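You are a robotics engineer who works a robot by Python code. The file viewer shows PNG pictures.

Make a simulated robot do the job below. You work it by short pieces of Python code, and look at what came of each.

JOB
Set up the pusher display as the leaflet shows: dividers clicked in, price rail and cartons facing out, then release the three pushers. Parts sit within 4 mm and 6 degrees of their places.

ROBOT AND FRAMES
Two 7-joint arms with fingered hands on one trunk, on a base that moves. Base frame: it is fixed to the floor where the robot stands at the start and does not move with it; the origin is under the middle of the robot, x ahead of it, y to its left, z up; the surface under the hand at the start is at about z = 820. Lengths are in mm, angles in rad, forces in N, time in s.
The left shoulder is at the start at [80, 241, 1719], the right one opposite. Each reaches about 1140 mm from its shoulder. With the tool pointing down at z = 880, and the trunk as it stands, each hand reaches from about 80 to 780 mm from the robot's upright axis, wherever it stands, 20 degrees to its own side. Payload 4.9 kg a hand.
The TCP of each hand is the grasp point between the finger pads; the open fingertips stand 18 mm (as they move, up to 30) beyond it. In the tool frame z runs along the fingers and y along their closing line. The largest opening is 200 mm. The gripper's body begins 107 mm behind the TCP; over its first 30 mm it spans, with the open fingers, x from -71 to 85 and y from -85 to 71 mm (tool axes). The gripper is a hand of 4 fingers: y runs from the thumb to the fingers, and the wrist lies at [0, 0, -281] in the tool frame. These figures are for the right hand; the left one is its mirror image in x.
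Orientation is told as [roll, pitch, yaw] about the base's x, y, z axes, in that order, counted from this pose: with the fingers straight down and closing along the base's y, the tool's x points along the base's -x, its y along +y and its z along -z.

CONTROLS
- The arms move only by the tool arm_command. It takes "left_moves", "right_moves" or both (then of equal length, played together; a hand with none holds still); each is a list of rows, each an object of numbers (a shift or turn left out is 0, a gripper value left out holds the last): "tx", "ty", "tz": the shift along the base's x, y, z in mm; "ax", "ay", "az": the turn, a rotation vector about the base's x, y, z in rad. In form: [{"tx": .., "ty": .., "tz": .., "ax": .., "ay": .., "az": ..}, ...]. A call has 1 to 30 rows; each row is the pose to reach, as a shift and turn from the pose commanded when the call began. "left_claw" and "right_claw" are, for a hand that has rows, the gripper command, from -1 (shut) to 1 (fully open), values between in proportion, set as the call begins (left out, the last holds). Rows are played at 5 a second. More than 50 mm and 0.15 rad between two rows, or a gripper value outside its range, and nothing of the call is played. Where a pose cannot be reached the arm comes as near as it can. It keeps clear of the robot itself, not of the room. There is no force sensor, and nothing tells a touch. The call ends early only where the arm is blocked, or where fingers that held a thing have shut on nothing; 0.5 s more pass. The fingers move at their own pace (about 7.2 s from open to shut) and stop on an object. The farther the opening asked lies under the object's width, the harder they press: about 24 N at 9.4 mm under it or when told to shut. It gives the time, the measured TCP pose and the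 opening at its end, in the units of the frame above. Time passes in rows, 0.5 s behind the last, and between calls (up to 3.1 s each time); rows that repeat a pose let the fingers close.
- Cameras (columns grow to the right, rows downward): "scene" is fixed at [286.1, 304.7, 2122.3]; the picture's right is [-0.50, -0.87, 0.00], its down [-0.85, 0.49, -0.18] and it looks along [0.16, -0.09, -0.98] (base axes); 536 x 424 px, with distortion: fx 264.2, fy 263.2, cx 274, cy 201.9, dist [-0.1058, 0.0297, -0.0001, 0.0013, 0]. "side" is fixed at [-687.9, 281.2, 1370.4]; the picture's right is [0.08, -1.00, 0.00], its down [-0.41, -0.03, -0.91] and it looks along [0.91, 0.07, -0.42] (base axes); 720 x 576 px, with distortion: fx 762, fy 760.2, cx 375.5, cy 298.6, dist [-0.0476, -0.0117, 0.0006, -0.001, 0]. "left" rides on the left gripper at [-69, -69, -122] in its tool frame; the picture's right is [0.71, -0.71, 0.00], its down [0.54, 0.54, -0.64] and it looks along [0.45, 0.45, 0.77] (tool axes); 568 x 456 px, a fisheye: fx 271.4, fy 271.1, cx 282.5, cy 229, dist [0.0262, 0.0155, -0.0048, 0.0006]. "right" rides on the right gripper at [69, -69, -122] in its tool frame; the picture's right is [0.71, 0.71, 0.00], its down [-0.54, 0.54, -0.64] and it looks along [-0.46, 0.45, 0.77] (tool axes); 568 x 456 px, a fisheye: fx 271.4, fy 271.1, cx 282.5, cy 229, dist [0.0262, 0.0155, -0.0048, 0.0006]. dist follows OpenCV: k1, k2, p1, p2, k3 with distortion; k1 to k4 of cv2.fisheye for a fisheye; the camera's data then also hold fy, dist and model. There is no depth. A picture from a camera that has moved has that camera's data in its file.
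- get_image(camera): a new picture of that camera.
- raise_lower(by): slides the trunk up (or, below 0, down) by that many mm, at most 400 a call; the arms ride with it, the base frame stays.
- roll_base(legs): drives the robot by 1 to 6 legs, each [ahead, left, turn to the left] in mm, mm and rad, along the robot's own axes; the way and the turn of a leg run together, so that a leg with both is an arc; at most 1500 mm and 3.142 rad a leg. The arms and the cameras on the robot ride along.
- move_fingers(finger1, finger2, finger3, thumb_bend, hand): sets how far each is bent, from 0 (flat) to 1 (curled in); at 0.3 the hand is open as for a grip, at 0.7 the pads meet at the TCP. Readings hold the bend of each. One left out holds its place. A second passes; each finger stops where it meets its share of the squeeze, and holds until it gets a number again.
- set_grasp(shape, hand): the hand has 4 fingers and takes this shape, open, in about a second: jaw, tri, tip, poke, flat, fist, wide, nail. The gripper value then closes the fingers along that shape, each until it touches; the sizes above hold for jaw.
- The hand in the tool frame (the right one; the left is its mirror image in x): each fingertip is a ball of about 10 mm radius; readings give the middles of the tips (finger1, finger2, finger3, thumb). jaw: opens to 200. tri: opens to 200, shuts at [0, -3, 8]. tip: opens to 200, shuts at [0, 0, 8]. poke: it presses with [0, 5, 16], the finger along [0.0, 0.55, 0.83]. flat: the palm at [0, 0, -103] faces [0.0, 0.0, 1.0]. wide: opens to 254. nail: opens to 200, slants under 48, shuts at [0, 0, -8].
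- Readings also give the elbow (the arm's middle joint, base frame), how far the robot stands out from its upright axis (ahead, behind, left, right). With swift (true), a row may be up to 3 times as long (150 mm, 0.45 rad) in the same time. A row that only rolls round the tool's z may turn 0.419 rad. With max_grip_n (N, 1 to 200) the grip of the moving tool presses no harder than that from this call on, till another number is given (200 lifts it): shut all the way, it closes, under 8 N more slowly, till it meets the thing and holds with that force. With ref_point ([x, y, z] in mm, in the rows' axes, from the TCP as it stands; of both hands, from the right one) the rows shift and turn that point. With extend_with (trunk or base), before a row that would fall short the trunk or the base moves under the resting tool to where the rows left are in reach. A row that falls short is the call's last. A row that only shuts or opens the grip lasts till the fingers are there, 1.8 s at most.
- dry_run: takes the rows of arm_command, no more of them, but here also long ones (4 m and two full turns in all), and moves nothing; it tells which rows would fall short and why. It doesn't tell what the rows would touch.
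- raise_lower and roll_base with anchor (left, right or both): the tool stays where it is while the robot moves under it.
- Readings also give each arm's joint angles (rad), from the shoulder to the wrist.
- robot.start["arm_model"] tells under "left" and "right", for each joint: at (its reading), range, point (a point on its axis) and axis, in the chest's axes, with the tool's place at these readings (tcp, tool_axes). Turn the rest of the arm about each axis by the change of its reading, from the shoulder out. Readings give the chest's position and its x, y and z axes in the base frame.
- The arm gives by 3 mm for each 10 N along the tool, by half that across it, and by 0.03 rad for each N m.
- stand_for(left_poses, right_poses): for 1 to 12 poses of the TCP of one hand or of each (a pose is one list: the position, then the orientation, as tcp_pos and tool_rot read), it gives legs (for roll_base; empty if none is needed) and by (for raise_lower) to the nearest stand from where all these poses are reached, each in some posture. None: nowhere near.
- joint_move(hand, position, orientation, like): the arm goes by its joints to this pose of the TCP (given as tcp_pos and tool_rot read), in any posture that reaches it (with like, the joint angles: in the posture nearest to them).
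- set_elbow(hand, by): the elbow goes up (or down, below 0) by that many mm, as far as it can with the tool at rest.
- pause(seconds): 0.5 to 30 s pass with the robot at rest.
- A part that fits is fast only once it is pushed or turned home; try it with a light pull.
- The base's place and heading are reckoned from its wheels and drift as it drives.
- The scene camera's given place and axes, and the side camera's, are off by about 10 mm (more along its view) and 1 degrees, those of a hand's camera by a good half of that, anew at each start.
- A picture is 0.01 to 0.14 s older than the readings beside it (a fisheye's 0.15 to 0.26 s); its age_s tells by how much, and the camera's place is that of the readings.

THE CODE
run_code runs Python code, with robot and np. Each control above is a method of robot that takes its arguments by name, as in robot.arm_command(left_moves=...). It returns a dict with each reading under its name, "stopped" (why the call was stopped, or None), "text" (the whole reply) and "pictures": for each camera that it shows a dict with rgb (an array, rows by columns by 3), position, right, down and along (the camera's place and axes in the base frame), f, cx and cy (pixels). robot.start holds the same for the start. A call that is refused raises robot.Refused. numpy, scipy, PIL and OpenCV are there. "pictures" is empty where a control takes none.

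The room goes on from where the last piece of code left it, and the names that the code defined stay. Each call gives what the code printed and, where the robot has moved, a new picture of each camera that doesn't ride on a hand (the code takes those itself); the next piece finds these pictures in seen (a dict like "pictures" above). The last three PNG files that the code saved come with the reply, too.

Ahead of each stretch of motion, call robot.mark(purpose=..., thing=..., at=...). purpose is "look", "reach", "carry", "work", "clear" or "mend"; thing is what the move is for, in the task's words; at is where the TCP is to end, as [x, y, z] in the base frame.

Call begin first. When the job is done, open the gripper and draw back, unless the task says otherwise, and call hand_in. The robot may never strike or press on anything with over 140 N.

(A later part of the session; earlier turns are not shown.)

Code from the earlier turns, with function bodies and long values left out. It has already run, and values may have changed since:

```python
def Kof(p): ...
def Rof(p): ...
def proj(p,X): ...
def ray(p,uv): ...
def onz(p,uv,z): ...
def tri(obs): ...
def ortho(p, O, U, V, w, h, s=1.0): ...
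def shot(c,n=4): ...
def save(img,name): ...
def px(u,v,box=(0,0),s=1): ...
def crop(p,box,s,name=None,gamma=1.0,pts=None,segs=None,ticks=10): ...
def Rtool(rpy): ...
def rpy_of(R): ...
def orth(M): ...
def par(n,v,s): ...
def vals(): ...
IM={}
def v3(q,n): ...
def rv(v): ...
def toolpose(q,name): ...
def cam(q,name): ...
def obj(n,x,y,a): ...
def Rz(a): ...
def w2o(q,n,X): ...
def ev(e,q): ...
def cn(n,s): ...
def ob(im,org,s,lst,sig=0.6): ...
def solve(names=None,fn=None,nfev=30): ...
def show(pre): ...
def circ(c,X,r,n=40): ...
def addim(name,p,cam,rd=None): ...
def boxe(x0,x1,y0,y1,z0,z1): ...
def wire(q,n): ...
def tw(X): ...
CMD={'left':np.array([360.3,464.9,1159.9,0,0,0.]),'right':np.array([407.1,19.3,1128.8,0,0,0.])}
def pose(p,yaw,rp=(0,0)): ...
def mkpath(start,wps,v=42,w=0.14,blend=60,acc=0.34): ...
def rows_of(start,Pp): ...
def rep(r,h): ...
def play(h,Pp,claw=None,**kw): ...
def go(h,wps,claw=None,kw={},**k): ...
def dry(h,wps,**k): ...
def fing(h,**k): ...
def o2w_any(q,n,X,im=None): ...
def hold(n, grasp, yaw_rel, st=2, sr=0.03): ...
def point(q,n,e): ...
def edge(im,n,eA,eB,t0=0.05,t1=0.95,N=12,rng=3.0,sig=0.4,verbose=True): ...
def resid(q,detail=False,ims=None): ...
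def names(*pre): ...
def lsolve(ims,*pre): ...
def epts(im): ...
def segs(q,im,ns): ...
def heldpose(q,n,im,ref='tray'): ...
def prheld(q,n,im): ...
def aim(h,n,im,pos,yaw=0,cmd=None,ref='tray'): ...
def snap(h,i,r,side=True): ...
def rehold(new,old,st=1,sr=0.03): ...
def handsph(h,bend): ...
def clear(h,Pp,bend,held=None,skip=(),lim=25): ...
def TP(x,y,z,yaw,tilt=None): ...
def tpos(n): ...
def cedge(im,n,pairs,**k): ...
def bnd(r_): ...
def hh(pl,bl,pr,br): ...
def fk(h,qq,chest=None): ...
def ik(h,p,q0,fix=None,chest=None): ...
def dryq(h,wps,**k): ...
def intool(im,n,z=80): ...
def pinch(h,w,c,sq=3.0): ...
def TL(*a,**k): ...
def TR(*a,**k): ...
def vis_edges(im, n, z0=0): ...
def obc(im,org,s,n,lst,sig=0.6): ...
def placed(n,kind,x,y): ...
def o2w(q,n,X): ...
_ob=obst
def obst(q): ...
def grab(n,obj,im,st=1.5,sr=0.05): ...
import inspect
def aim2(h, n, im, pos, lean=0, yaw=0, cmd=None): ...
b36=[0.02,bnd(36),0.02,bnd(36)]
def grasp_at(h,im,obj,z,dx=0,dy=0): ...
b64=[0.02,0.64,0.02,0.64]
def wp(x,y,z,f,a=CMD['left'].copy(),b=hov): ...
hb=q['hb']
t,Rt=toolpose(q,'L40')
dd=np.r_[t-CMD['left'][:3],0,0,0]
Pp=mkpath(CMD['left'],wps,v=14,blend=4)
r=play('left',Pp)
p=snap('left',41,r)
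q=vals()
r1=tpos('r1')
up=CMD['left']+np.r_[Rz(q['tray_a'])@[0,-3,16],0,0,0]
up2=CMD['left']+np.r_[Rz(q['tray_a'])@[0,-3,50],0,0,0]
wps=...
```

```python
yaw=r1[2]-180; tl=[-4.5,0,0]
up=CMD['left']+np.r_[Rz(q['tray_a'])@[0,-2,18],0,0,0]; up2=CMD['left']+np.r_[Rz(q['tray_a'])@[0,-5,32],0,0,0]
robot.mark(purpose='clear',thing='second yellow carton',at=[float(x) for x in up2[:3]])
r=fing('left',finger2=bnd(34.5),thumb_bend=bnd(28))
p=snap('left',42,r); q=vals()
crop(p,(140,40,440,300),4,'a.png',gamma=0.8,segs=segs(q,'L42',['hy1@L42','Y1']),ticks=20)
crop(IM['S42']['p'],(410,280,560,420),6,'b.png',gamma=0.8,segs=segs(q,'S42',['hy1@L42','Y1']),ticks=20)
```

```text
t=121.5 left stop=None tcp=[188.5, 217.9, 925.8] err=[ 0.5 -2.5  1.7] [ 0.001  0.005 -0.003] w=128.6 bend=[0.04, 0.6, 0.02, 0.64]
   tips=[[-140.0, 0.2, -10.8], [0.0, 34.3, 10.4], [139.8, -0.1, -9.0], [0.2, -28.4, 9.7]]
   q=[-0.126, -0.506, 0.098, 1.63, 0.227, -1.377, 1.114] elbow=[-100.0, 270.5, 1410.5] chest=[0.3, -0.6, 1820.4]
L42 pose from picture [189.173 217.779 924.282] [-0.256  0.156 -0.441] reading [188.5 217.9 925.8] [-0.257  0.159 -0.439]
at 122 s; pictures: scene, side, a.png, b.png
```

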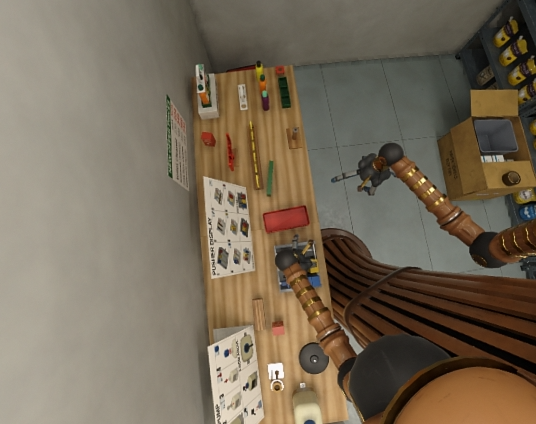

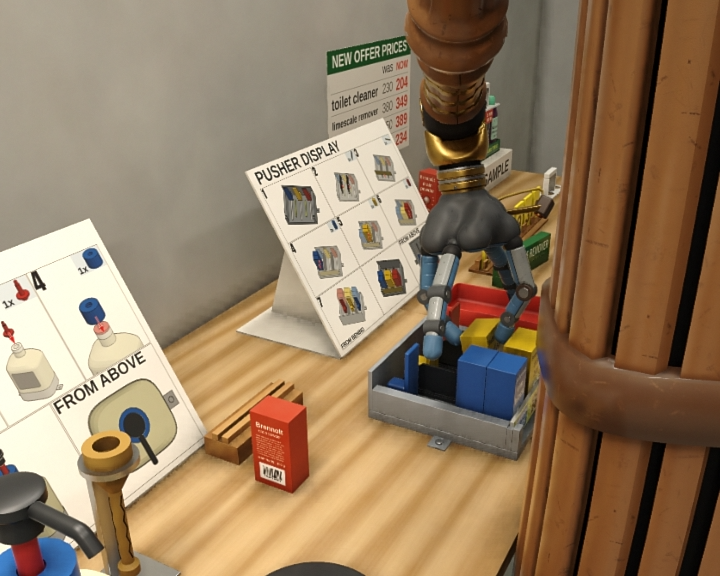

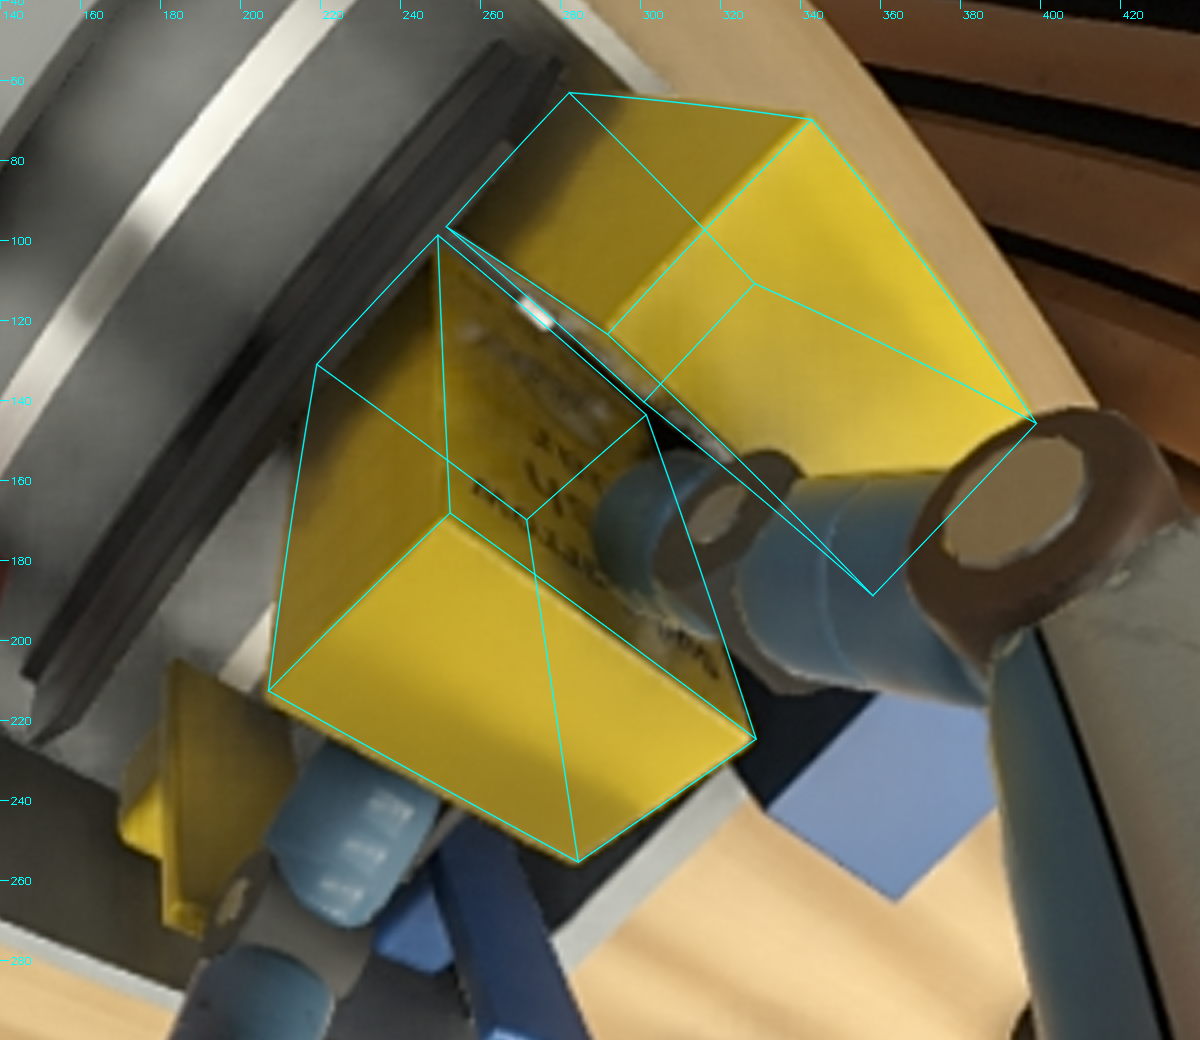

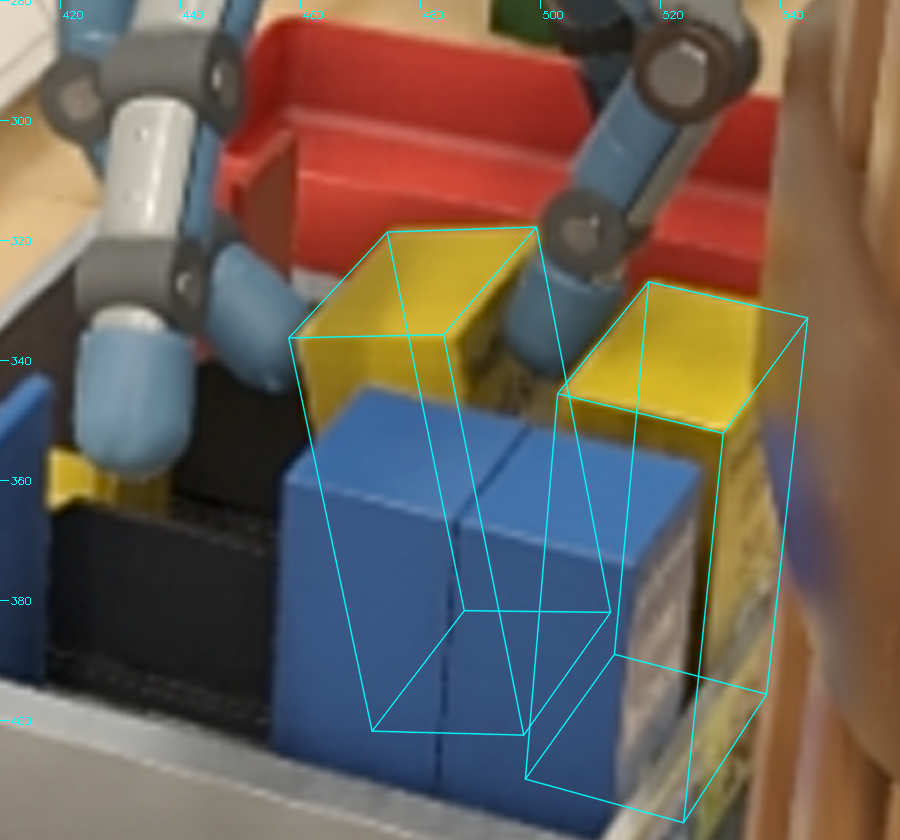

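```python
T=lambda v: np.r_[Rz(q['tray_a'])@np.array(v,float),0,0,0]
c0=CMD['left'].copy()
first=np.array([c0+T(v) for v in [(0,0,4),(0,-1,10),(0,-3,17),(0,-5,27),(0,-5,43)]])
hov=TL(r1[0]-3,r1[1],126,yaw,tl)
wps=[c0+T((0,-3,62)),TL(-150,70,172,yaw*0.6,[-8,4,0]),TL(r1[0]-3,r1[1],148,yaw,tl),hov]
Pp=mkpath(first[-1],wps,blend=[15,60,12],acc=0.5)
bb=[0.02,bnd(34.3),0.02,bnd(28.4)]
c=clear('left',Pp,bb); print(len(Pp),c); assert c[0][0]>10
robot.mark(purpose='reach',thing='red carton',at=[float(x) for x in TL(r1[0]-3,r1[1],92,yaw)[:3]])
r=play('left',np.vstack([first,Pp]))
p=snap('left',43,r); q=vals()
crop(p,(0,0,568,456),2,'a.png',gamma=0.8,segs=segs(q,'L43',['r1','Y1','Y2','B1','B2']),ticks=20)
crop(p,(200,90,350,250),6,'b.png',gamma=0.8)
crop(IM['S43']['p'],(420,300,560,460),6,'c.png',gamma=0.8,segs=segs(q,'S43',['Y1','Y2']),ticks=20)
```

```text
14 [(18.0, 'r1', 'th2', np.float64(13.0))]
t=126.5 left stop=None tcp=[0.5, 445.5, 946.3] err=[ 1.6 -0.1  1. ] [-0.003  0.004 -0.003] w=129.0 bend=[0.04, 0.6, 0.02, 0.62]
   tips=[[-140.0, 0.2, -10.8], [-0.1, 34.9, 7.9], [139.8, -0.1, -9.0], [0.6, -30.5, 9.0]]
   q=[-0.784, -1.119, 0.237, 1.676, 0.52, -0.613, -0.157] elbow=[-188.3, 518.3, 1589.9] chest=[-0.5, 1.3, 1819.6]
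L43 pose from picture [  1.209 443.485 945.119] [-0.    -0.079 -1.973] reading [  0.5 445.5 946.3] [-0.003 -0.083 -1.975]
at 127 s; pictures: scene, side, a.png, b.png, c.png
```

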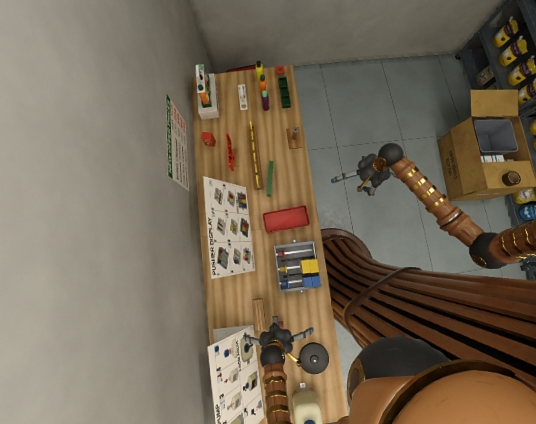

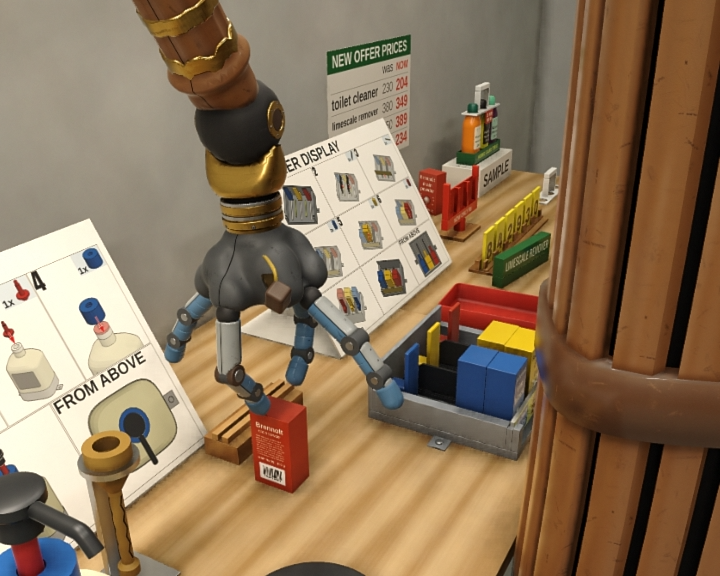

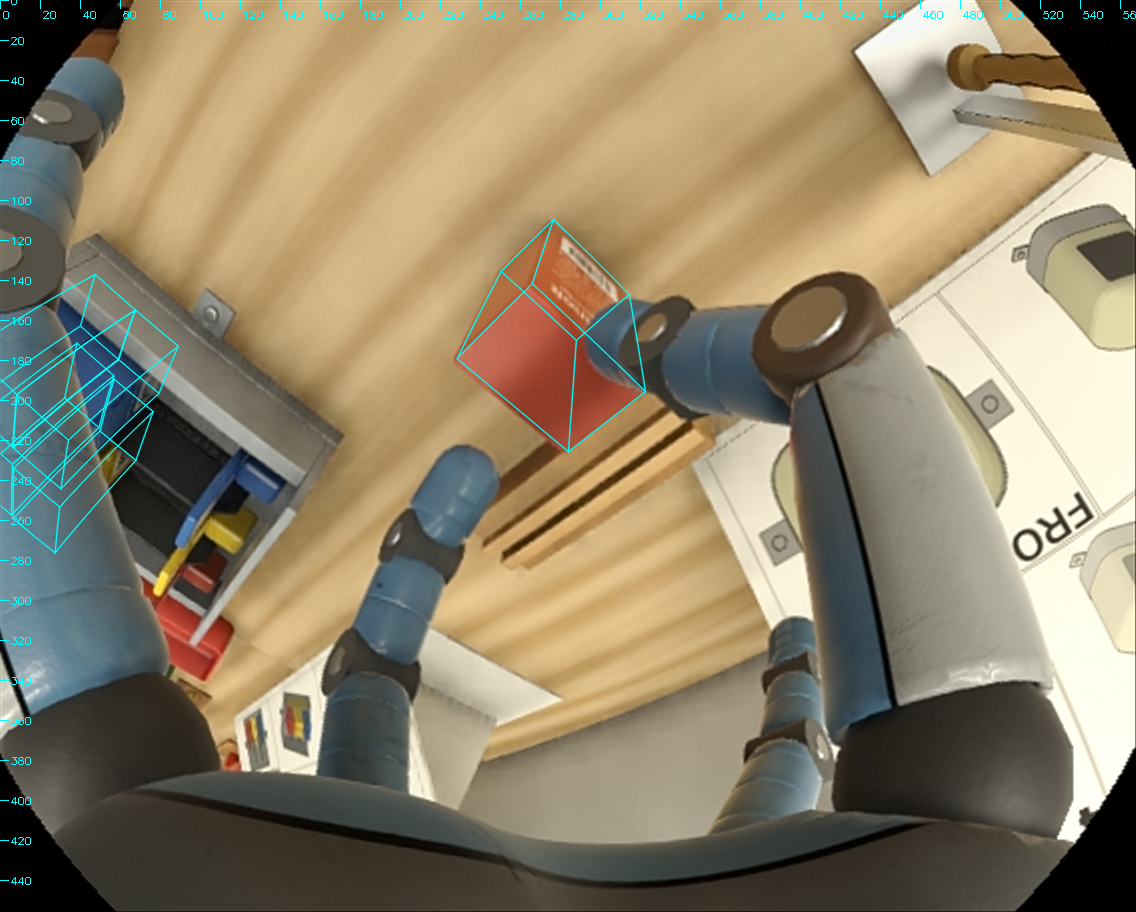

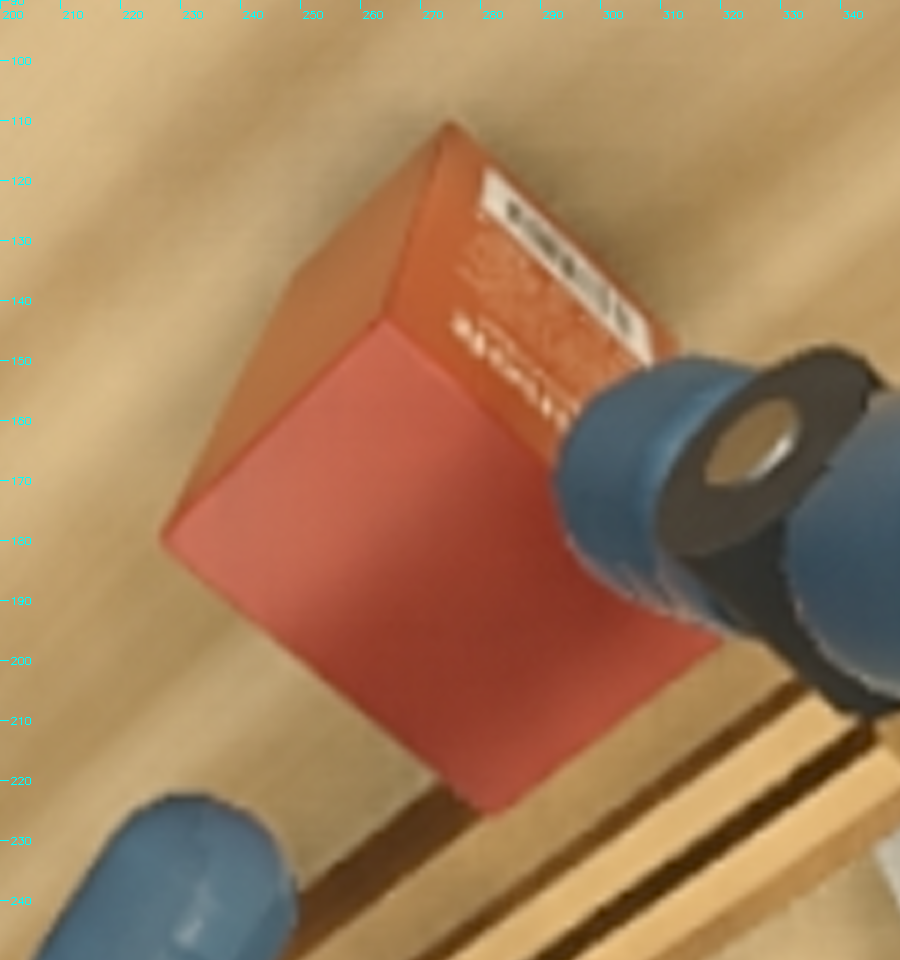

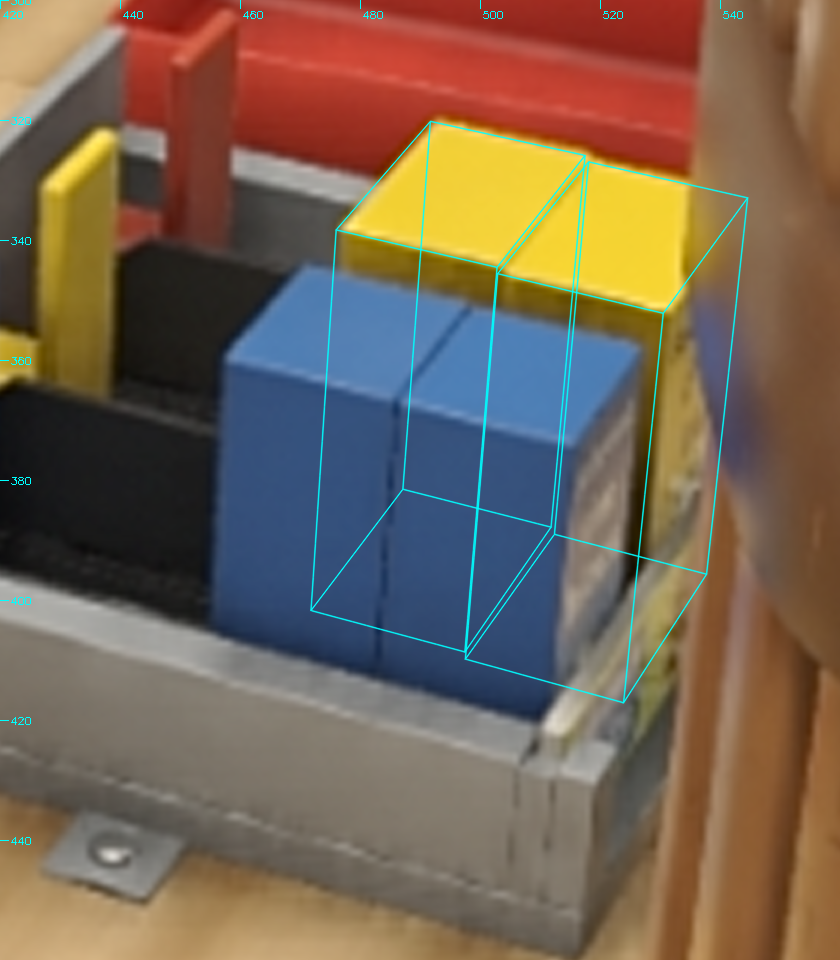

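```python
obc('L43',(200,90),6,'r1',[('-+h',385,318),('--h',159,540),('+-h',490,821),('-+0',452,119),('--0',296,272)])
lsolve(['L43'],'L43_')
cedge('L43','r1',['--h +-h','+-h ++h 0.1 0.8','--0 --h','-+0 ++0 0.1 0.8'])
lsolve(['L43'],'L43_')
q=vals(); t,Rt=toolpose(q,'L43'); print(w2o(q,'r1',t+Rt[:,2]*8), w2o(q,'r1',t+Rt[:,1])-w2o(q,'r1',t),q['rw'],q['rd'],q['rh'])
g=grasp_at('left','L43','r1',83.5,dy=2.2); print(g,CMD['left'])
bb=[0.02,bnd(34.9),0.02,bnd(30.5)]
Pp=mkpath(CMD['left'],[g+[0,0,20,0,0,0],g],v=16,blend=3); print(len(Pp),clear('left',Pp+np.r_[t-CMD['left'][:3],0,0,0],bb))
c=cam(q,'L43')
print([w2o(q,'tray',onz(c,np.array(uv)/2,q['z0'] if 'z0' in q else 819.3)).round(1) for uv in [(695,460),(1110,155)]])
```

```text
L43 rms 0.39 []
L43_t0=-0.8±0.3; L43_r0=0.02°±0.10; L43_t1=0.8±0.2; L43_r1=-0.02°±0.11; L43_t2=-0.4±0.5; L43_r2=0.03°±0.11
L43 r1 (-0.5*rw,-0.5*rd,rh) | (0.5*rw,-0.5*rd,rh) 5 [1.1 0.8 0.7 0.7 1.2]
L43 r1 (0.5*rw,-0.5*rd,rh) | (0.5*rw,0.5*rd,rh) 5 [0.1 0.1 0.3 0.2 0.3]
L43 r1 (-0.5*rw,-0.5*rd,0) | (-0.5*rw,-0.5*rd,rh) 5 [0.6 0.5 0.6 0.5 0.5]
L43 r1 (-0.5*rw,0.5*rd,0) | (0.5*rw,0.5*rd,0) 5 [-0.2  1.3  1.   1.   1.2]
L43 rms 0.46 []
L43 edges rms 0.41 []
L43_t0=-1.0±0.3; L43_r0=0.06°±0.10; L43_t1=1.0±0.2; L43_r1=0.03°±0.10; L43_t2=-0.7±0.4; L43_r2=0.08°±0.11
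[  0.082   1.59  118.173] [-0.    -1.    -0.003] 50.20755078245128 35.090997696706104 93.86918657548954
[ -1.658 445.785 910.578  -0.     -0.079  -1.973] [ -1.065 445.622 945.251  -0.     -0.079  -1.973]
5 [(5.1, 'r1', 'th2', np.float64(2.0)), (14.3, 'leafP', 'f32', np.float64(4.0))]
[array([-247.2,  252.2,    0. ]), array([-548.9,  255.6,    0. ])]
at 127 s; pictures: none, as the robot has not moved
```

```python
r=play('left',Pp)
p=snap('left',44,r)
q=vals()
crop(p,(190,100,370,300),5,'a.png',gamma=0.8,segs=segs(q,'L44',['r1']))
crop(p,(190,100,370,300),5,'b.png',gamma=0.8)
```

```text
t=128.5 left stop=None tcp=[-0.1, 443.9, 909.8] err=[ 1.6 -1.9 -0.8] [-0.001  0.004 -0.003] w=129.0 bend=[0.04, 0.6, 0.02, 0.62]
   tips=[[-140.0, 0.2, -10.8], [-0.1, 34.9, 7.9], [139.8, -0.1, -9.0], [0.6, -30.5, 9.0]]
   q=[-0.798, -1.052, 0.23, 1.562, 0.532, -0.565, -0.176] elbow=[-169.0, 508.6, 1563.4] chest=[-0.5, 1.2, 1819.7]
L44 pose from picture [  0.037 444.227 911.68 ] [-0.001 -0.079 -1.973] reading [ -0.1 443.9 909.8] [-0.003 -0.081 -1.975]
at 129 s; pictures: scene, side, a.png, b.png
```

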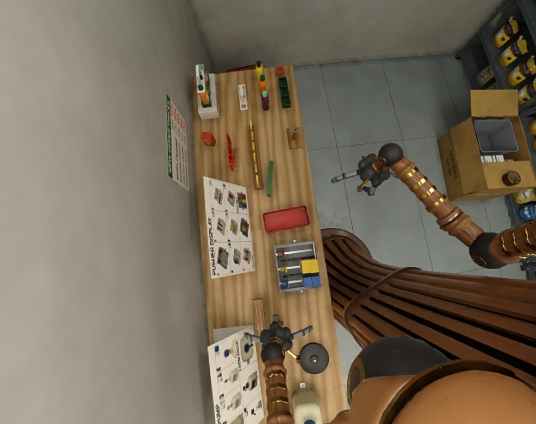

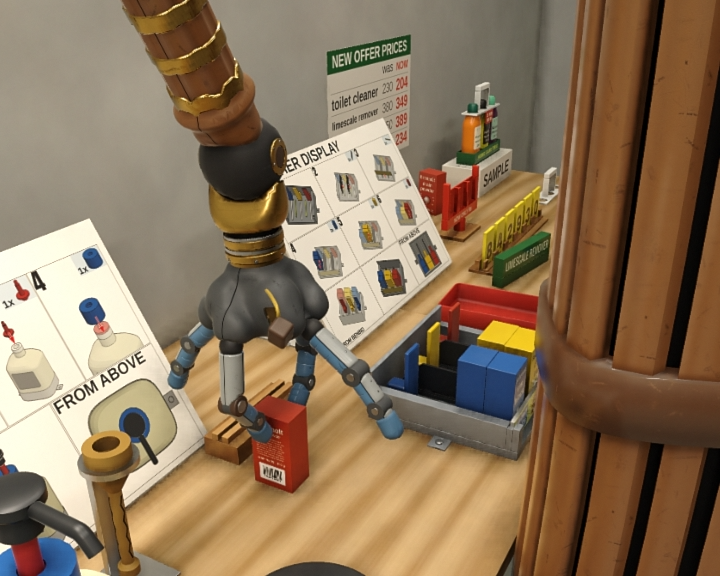

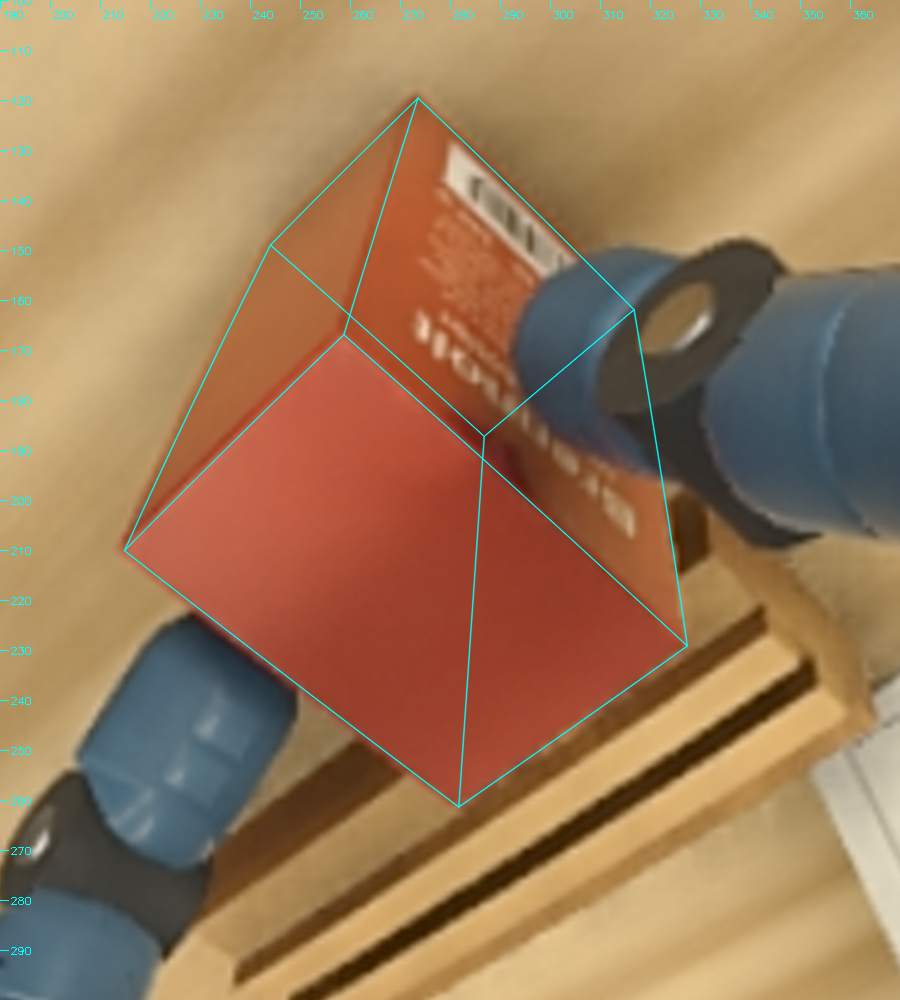

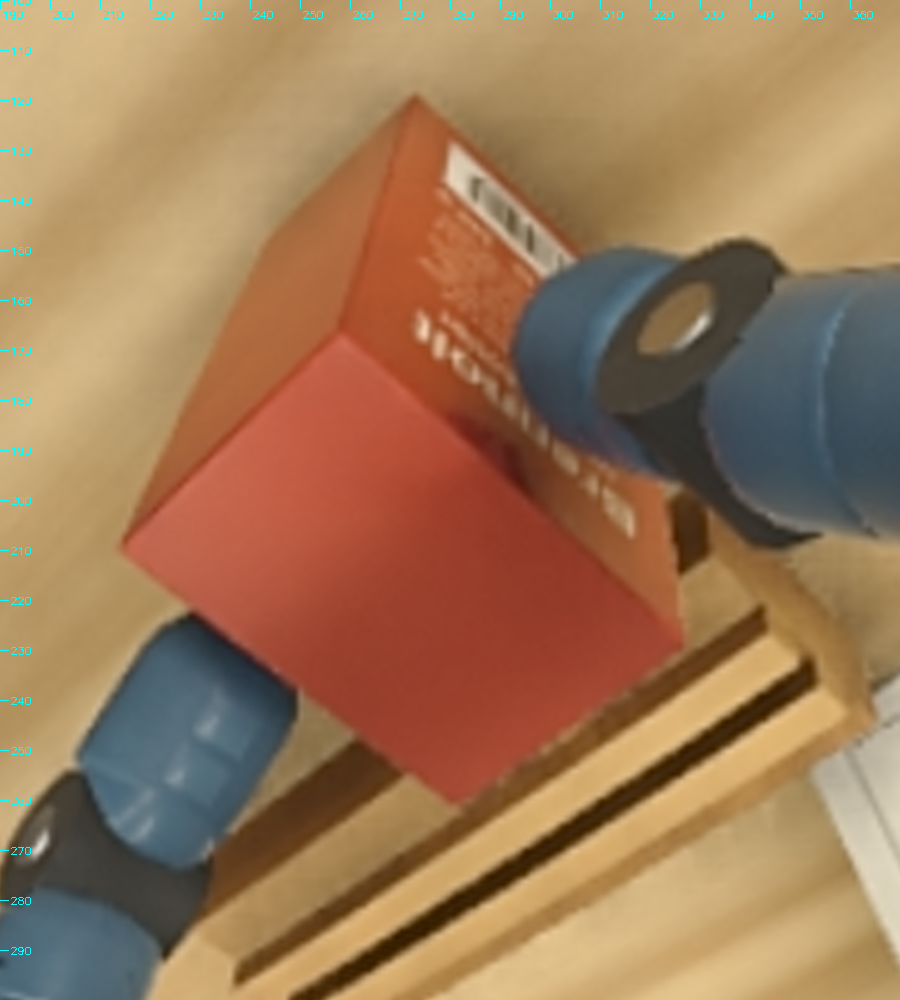

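```python
obc('L44',(190,100),5,'r1',[('-+h',340,331),('--h',119,548),('+-h',455,807),('++h',686,645),('-+0',416,93),('--0',267,240)])
lsolve(['L44'],'L44_')
q=vals(); t,Rt=toolpose(q,'L44'); tc=w2o(q,'r1',t+Rt[:,2]*8); print(tc)
assert abs(tc[1]-2)<3 and 81<tc[2]<87
r=pinch('left',q['rd'],tc[1])
p=snap('left',45,r)
grab('hr1','r1','L44')
q=vals()
crop(p,(190,100,370,300),5,'a.png',gamma=0.8,segs=segs(q,'L45',['hr1@L45']))
hov=aim2('left','hr1','L45',[68,-60,64],lean=0,cmd=CMD['left']); print(hov,CMD['left'])
def wp(x,y,z,f,a=CMD['left'].copy(),b=hov):
    return np.r_[TL(x,y,z,0)[:3],a[3:]+(b[3:]-a[3:])*f]
wps=[wp(-267,126,140,0.0),wp(-215,70,226,0.3),wp(55,-40,232,0.9),wp(69,-56,200,1),hov]
Pp=mkpath(CMD['left'],wps,blend=[25,50,40,20])
print(len(Pp),clear('left',Pp,b64,held='hr1'),dryq('left',wps,blend=[25,50,40,20]))
```

```text
L44 rms 0.22 []
L44_t0=0.3±0.3; L44_r0=0.01°±0.10; L44_t1=0.4±0.2; L44_r1=-0.04°±0.10; L44_t2=-0.4±0.4; L44_r2=0.02°±0.11
[-0.62   0.799 83.572]
t=129.8 left stop=None tcp=[-0.8, 443.6, 912.0] err=[ 0.9 -2.2  1.4] [-0.003  0.004 -0.003] w=128.2 bend=[0.04, 0.63, 0.02, 0.63]
   tips=[[-140.0, 0.2, -10.8], [0.0, 26.6, 8.0], [139.8, -0.1, -9.0], [-0.1, -24.5, 8.2]]
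   q=[-0.798, -1.052, 0.229, 1.562, 0.532, -0.564, -0.176] elbow=[-175.2, 512.6, 1565.2] chest=[-0.6, 1.4, 1819.6]
L45 pose from picture [ -2.378 444.546 911.827] [-0.002 -0.079 -1.972] reading [ -0.8 443.6 912. ] [-0.003 -0.083 -1.975]
[233.354 143.36  973.037   0.001  -0.077  -3.547] [ -1.658 445.785 910.578  -0.     -0.079  -1.973]
17 [(10.0, 'div2', 'held', np.float64(16.0)), (13.5, 'table', 'held', np.float64(0.0)), (15.9, 'Y2', 'held', np.float64(13.25)), (18.5, 'railT', 'held', np.float64(16.0)), (18.8, 'Y1', 'held', np.float64(13.25)), (19.8, 'wallR', 'held', np.float64(16.0)), (21.6, 'leafP', 'f32', np.float64(0.0))] (17, 'every row is in reach')
at 130 s; pictures: scene, side, a.png
```

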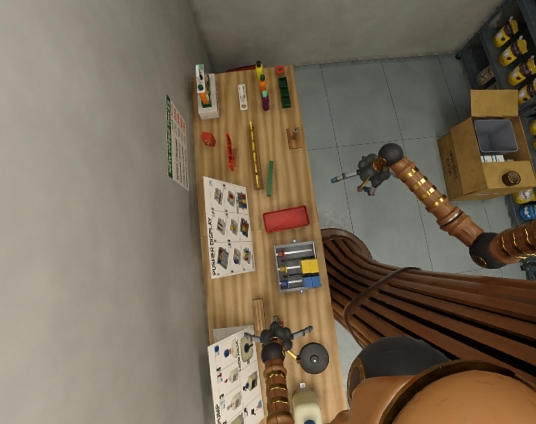

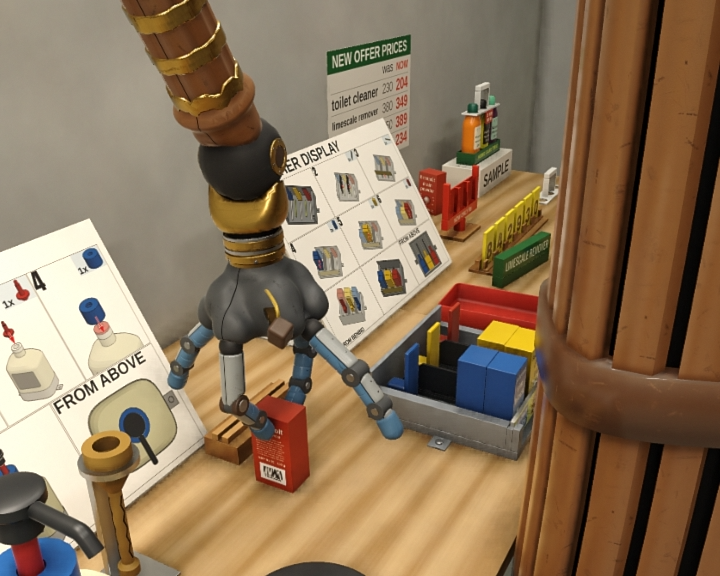

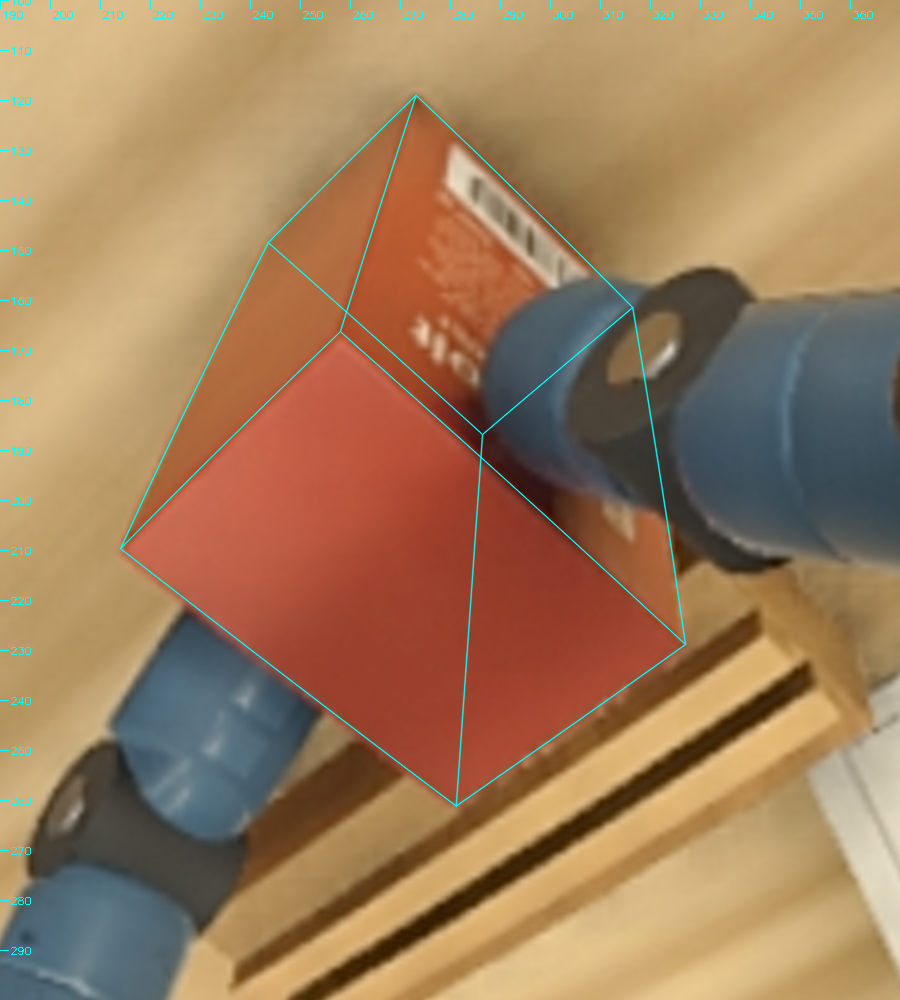

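```python
robot.mark(purpose='carry',thing='red carton',at=[float(x) for x in TL(68,-66.8,104,0)[:3]])
r=play('left',Pp)
p=snap('left',46,r)
q=vals()
crop(p,(0,0,568,456),2,'a.png',gamma=0.8,segs=segs(q,'L46',['tray','hr1@L46','Y1','Y2']),ticks=20)
crop(p,(130,10,370,290),4,'b.png',gamma=0.8)
crop(IM['S46']['p'],(440,250,560,390),7,'c.png',gamma=0.8)
```

```text
t=134.1 left stop=None tcp=[233.6, 141.7, 974.0] err=[ 0.2 -1.7  1. ] [ 0.002 -0.003  0.   ] w=128.2 bend=[0.04, 0.63, 0.02, 0.65]
   tips=[[-140.0, 0.2, -10.8], [0.4, 27.7, 8.3], [139.8, -0.1, -9.0], [-0.1, -23.8, 9.4]]
   q=[-1.114, -0.543, 0.236, 1.801, 0.161, -1.34, -1.112] elbow=[3.1, 422.9, 1413.6] chest=[1.8, 1.4, 1818.5]
L46 pose from picture [233.501 140.488 974.22 ] [ 0.001 -0.075  2.736] reading [233.6 141.7 974. ] [-0.002 -0.075  2.737]
at 134 s; pictures: scene, side, a.png, b.png, c.png
```

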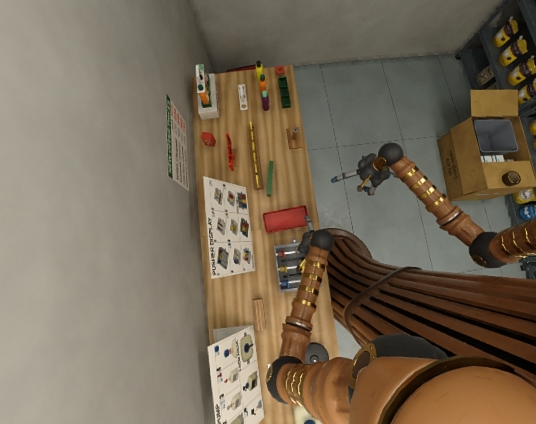

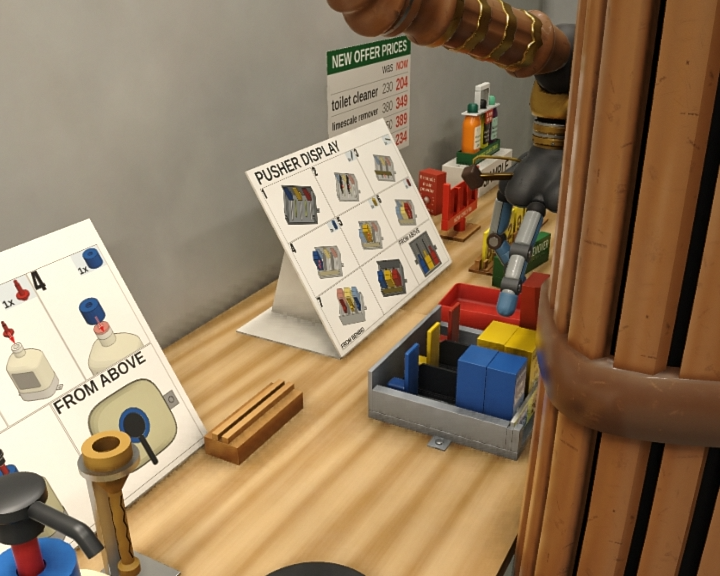

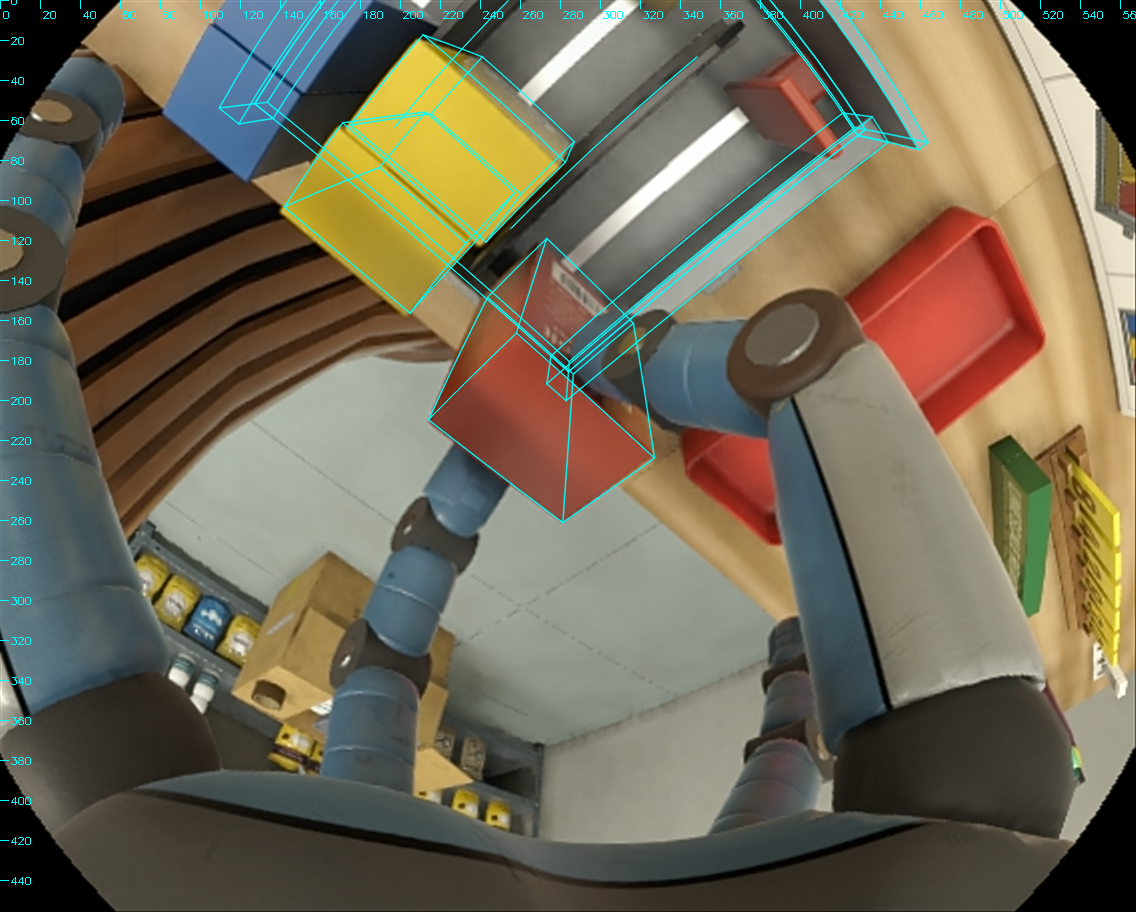

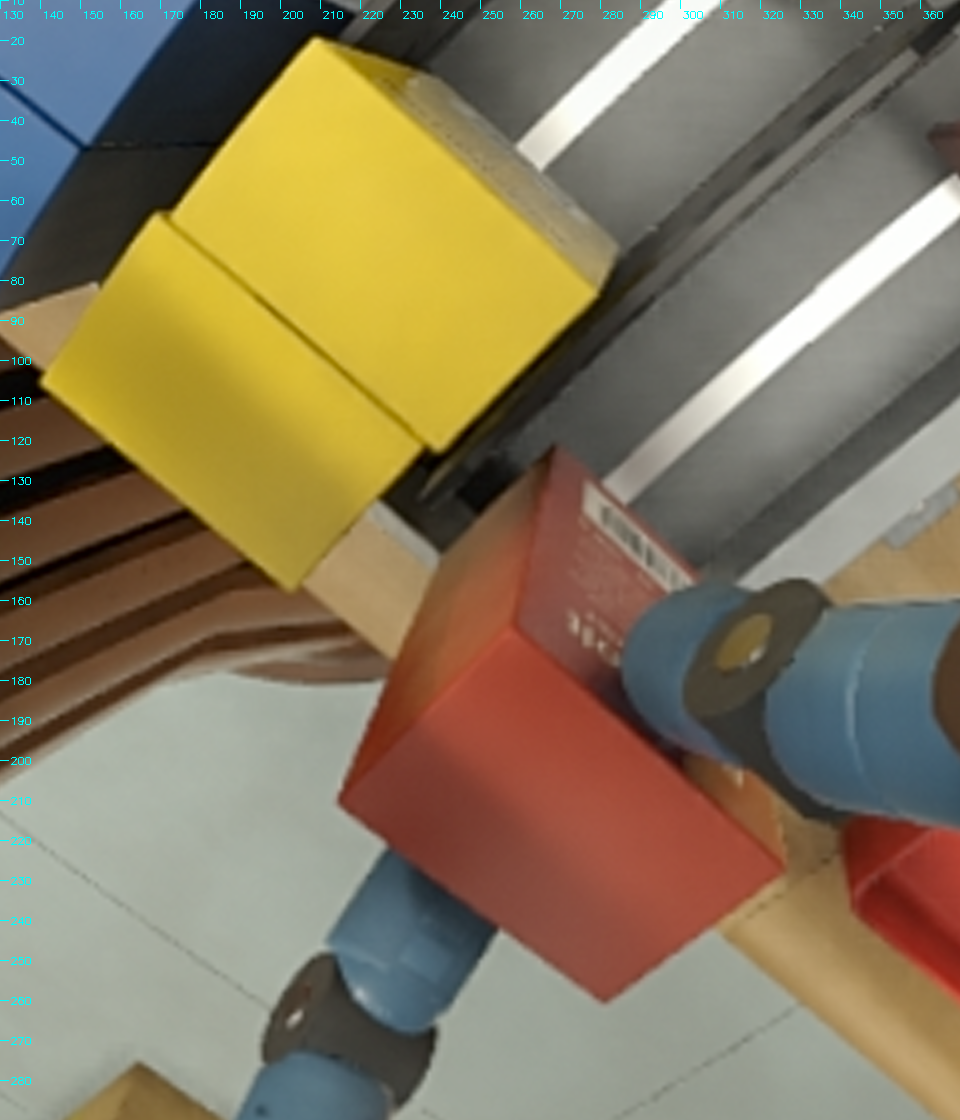

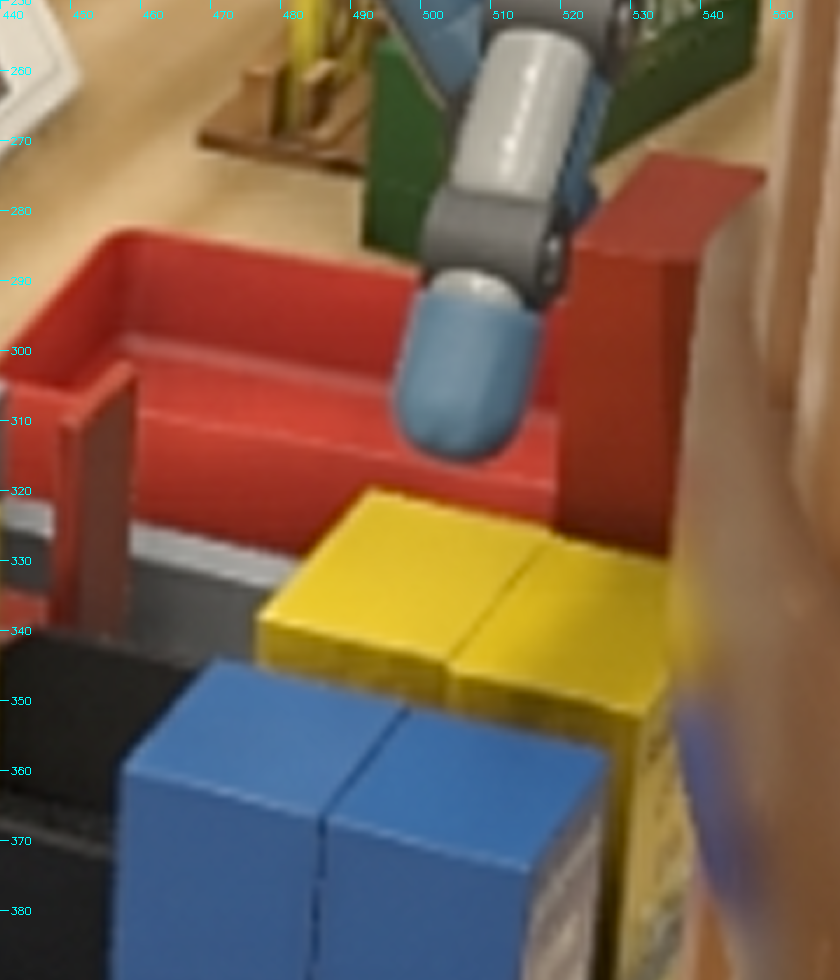

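```python
obc('L46',(130,10),4,'hr1@L46',[('-+h',511,627),('--h',337,801),('+-h',605,1003),('++h',786,874),('-+0',555,443)])
obc('L46',(130,10),4,'Y1',[('--h',40,383),('+-h',292,594),('-+h',162,210)])
obc('L46',(130,10),4,'Y2',[('-+h',314,36),('++h',598,295),('+-h',438,455)])
obc('S46',(440,250),7,'hr1@L46',[('++h',653,151),('-+h',568,243)])
obc('S46',(440,250),7,'Y2',[('++h',371,488),('-+h',256,618),('--h',445,660)])
lsolve(['L46','S46'],'L46_','hr1_','Y2_')
cedge('L46','hr1@L46',['--0 --h','+-h ++h','-+0 ++0 0.1 0.7','--0 -+0'])
cedge('L46','B1',['--h +-h'])
for e in [('W,-D,hs','W,D,hs'),('W-ts,-D,hs','W-ts,D,hs')]: edge('L46','tray',*e,t0=0.5,t1=0.9,N=6)
edge('L46','tray','-W,D,hB','W,D,hB',t0=0.7,t1=0.95,N=5)
lsolve(['L46','S46'],'L46_','hr1_','Y2_'); q=vals(); prheld(q,'hr1','L46'); print(tpos('Y1'),tpos('Y2'))
hb=q['hb']; t,Rt=toolpose(q,'L46'); dd=np.r_[t-CMD['left'][:3],0,0,0]; print(dd)
wps=[aim2('left','hr1','L46',[68,-63.5,52]),aim2('left','hr1','L46',[68,-65.8,22]),aim2('left','hr1','L46',[68,-66.6,hb-0.6])]
Pp=mkpath(CMD['left'],wps,v=14,blend=4)
print(len(Pp),clear('left',Pp+dd,b64,held='hr1')); print(clear('left',Pp[-1]+dd,b36))
print(dryq('left',wps,v=14,blend=4))
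```

```text
L46 rms 0.48 []
S46 rms 0.36 []
Y2_x=179.1±0.3; Y2_y=195.6±0.3; Y2_a=-23.81°±0.35; hr1_t0=0.4±0.3; hr1_r0=-1.75°±0.33; hr1_t1=0.6±0.3; hr1_r1=-0.96°±0.31; hr1_t2=0.6±0.5; hr1_r2=0.24°±0.36; L46_t0=0.4±0.3; L46_r0=0.04°±0.11; L46_t1=0.9±0.3; L46_r1=-0.06°±0.11; L46_t2=-0.7±0.4; L46_r2=-0.06°±0.11
L46 hr1@L46 (-0.5*rw,-0.5*rd,0) | (-0.5*rw,-0.5*rd,rh) 5 [0.2 0.1 0.2 0.2 0.2]
L46 hr1@L46 (0.5*rw,-0.5*rd,rh) | (0.5*rw,0.5*rd,rh) 5 [ 0.1  0.   0.   0.  -0.1]
L46 hr1@L46 (-0.5*rw,0.5*rd,0) | (0.5*rw,0.5*rd,0) 5 [-0.4  1.7  1.3  1.1  1.1]
L46 hr1@L46 (-0.5*rw,-0.5*rd,0) | (-0.5*rw,0.5*rd,0) 5 [-0.4 -0.4 -0.5 -0.2 -0.6]
L46 B1 (-0.5*bw,-0.5*bd,bh) | (0.5*bw,-0.5*bd,bh) 5 [ 0.3  0.1  0.1  0.1 -0.1]
L46 tray W,-D,hs | W,D,hs 6 [-0.9 -1.  -0.9 -0.8 -1.1 -0.7]
L46 tray W-ts,-D,hs | W-ts,D,hs 6 [-0.8 -0.9 -0.7 -0.8 -0.5 -0.6]
L46 tray -W,D,hB | W,D,hB 5 [-1.3 -0.9 -1.  -0.8 -0.8]
L46 rms 0.59 [('Y1', '(-0.5*yw,-0.5*yd,yh)', array([ 0.4, -1.3])), ('Y1', '(-0.5*yw,0.5*yd,yh)', array([-1.3, -0.3]))]
L46 edges rms 0.33 [('hr1@L46', '(-0.5*rw,0.5*rd,0)', '(0.5*rw,0.5*rd,0)', array([ 1.1, -1. , -0.5, -0.3, -0.3]))]
S46 rms 0.28 []
Y2_x=179.3±0.3; Y2_y=195.3±0.2; Y2_a=-23.97°±0.34; hr1_t0=0.3±0.2; hr1_r0=-2.18°±0.18; hr1_t1=0.5±0.2; hr1_r1=-1.09°±0.17; hr1_t2=0.6±0.3; hr1_r2=0.47°±0.30; L46_t0=0.4±0.3; L46_r0=-0.08°±0.10; L46_t1=0.5±0.2; L46_r1=-0.11°±0.10; L46_t2=-0.7±0.3; L46_r2=-0.19°±0.08
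hr1 in tray [ 67.67 -63.93  62.57] [-2.28  0.71 -0.46]
[ -5.764 -66.456  -0.619] [ -2.836 -31.16   -0.781]
[ 0.636 -1.733  0.374  0.     0.     0.   ]
7 [(-0.7, 'floor', 'held', np.float64(6.0)), (1.7, 'railT', 'held', np.float64(6.0)), (3.3, 'wallR', 'held', np.float64(3.5)), (6.6, 'div2', 'held', np.float64(0.5)), (9.0, 'B1', 'f12', np.float64(6.0)), (11.6, 'table', 'held', np.float64(6.0)), (16.7, 'B2', 'f12', np.float64(6.0)), (16.7, 'Y2', 'held', np.float64(0.0)), (19.2, 'Y1', 'held', np.float64(0.0))]
[(9.0, 'B1', 'f12', np.float64(0.0)), (16.7, 'B2', 'f12', np.float64(0.0))]
(7, 'every row is in reach')
at 134 s; pictures: scene, side
```

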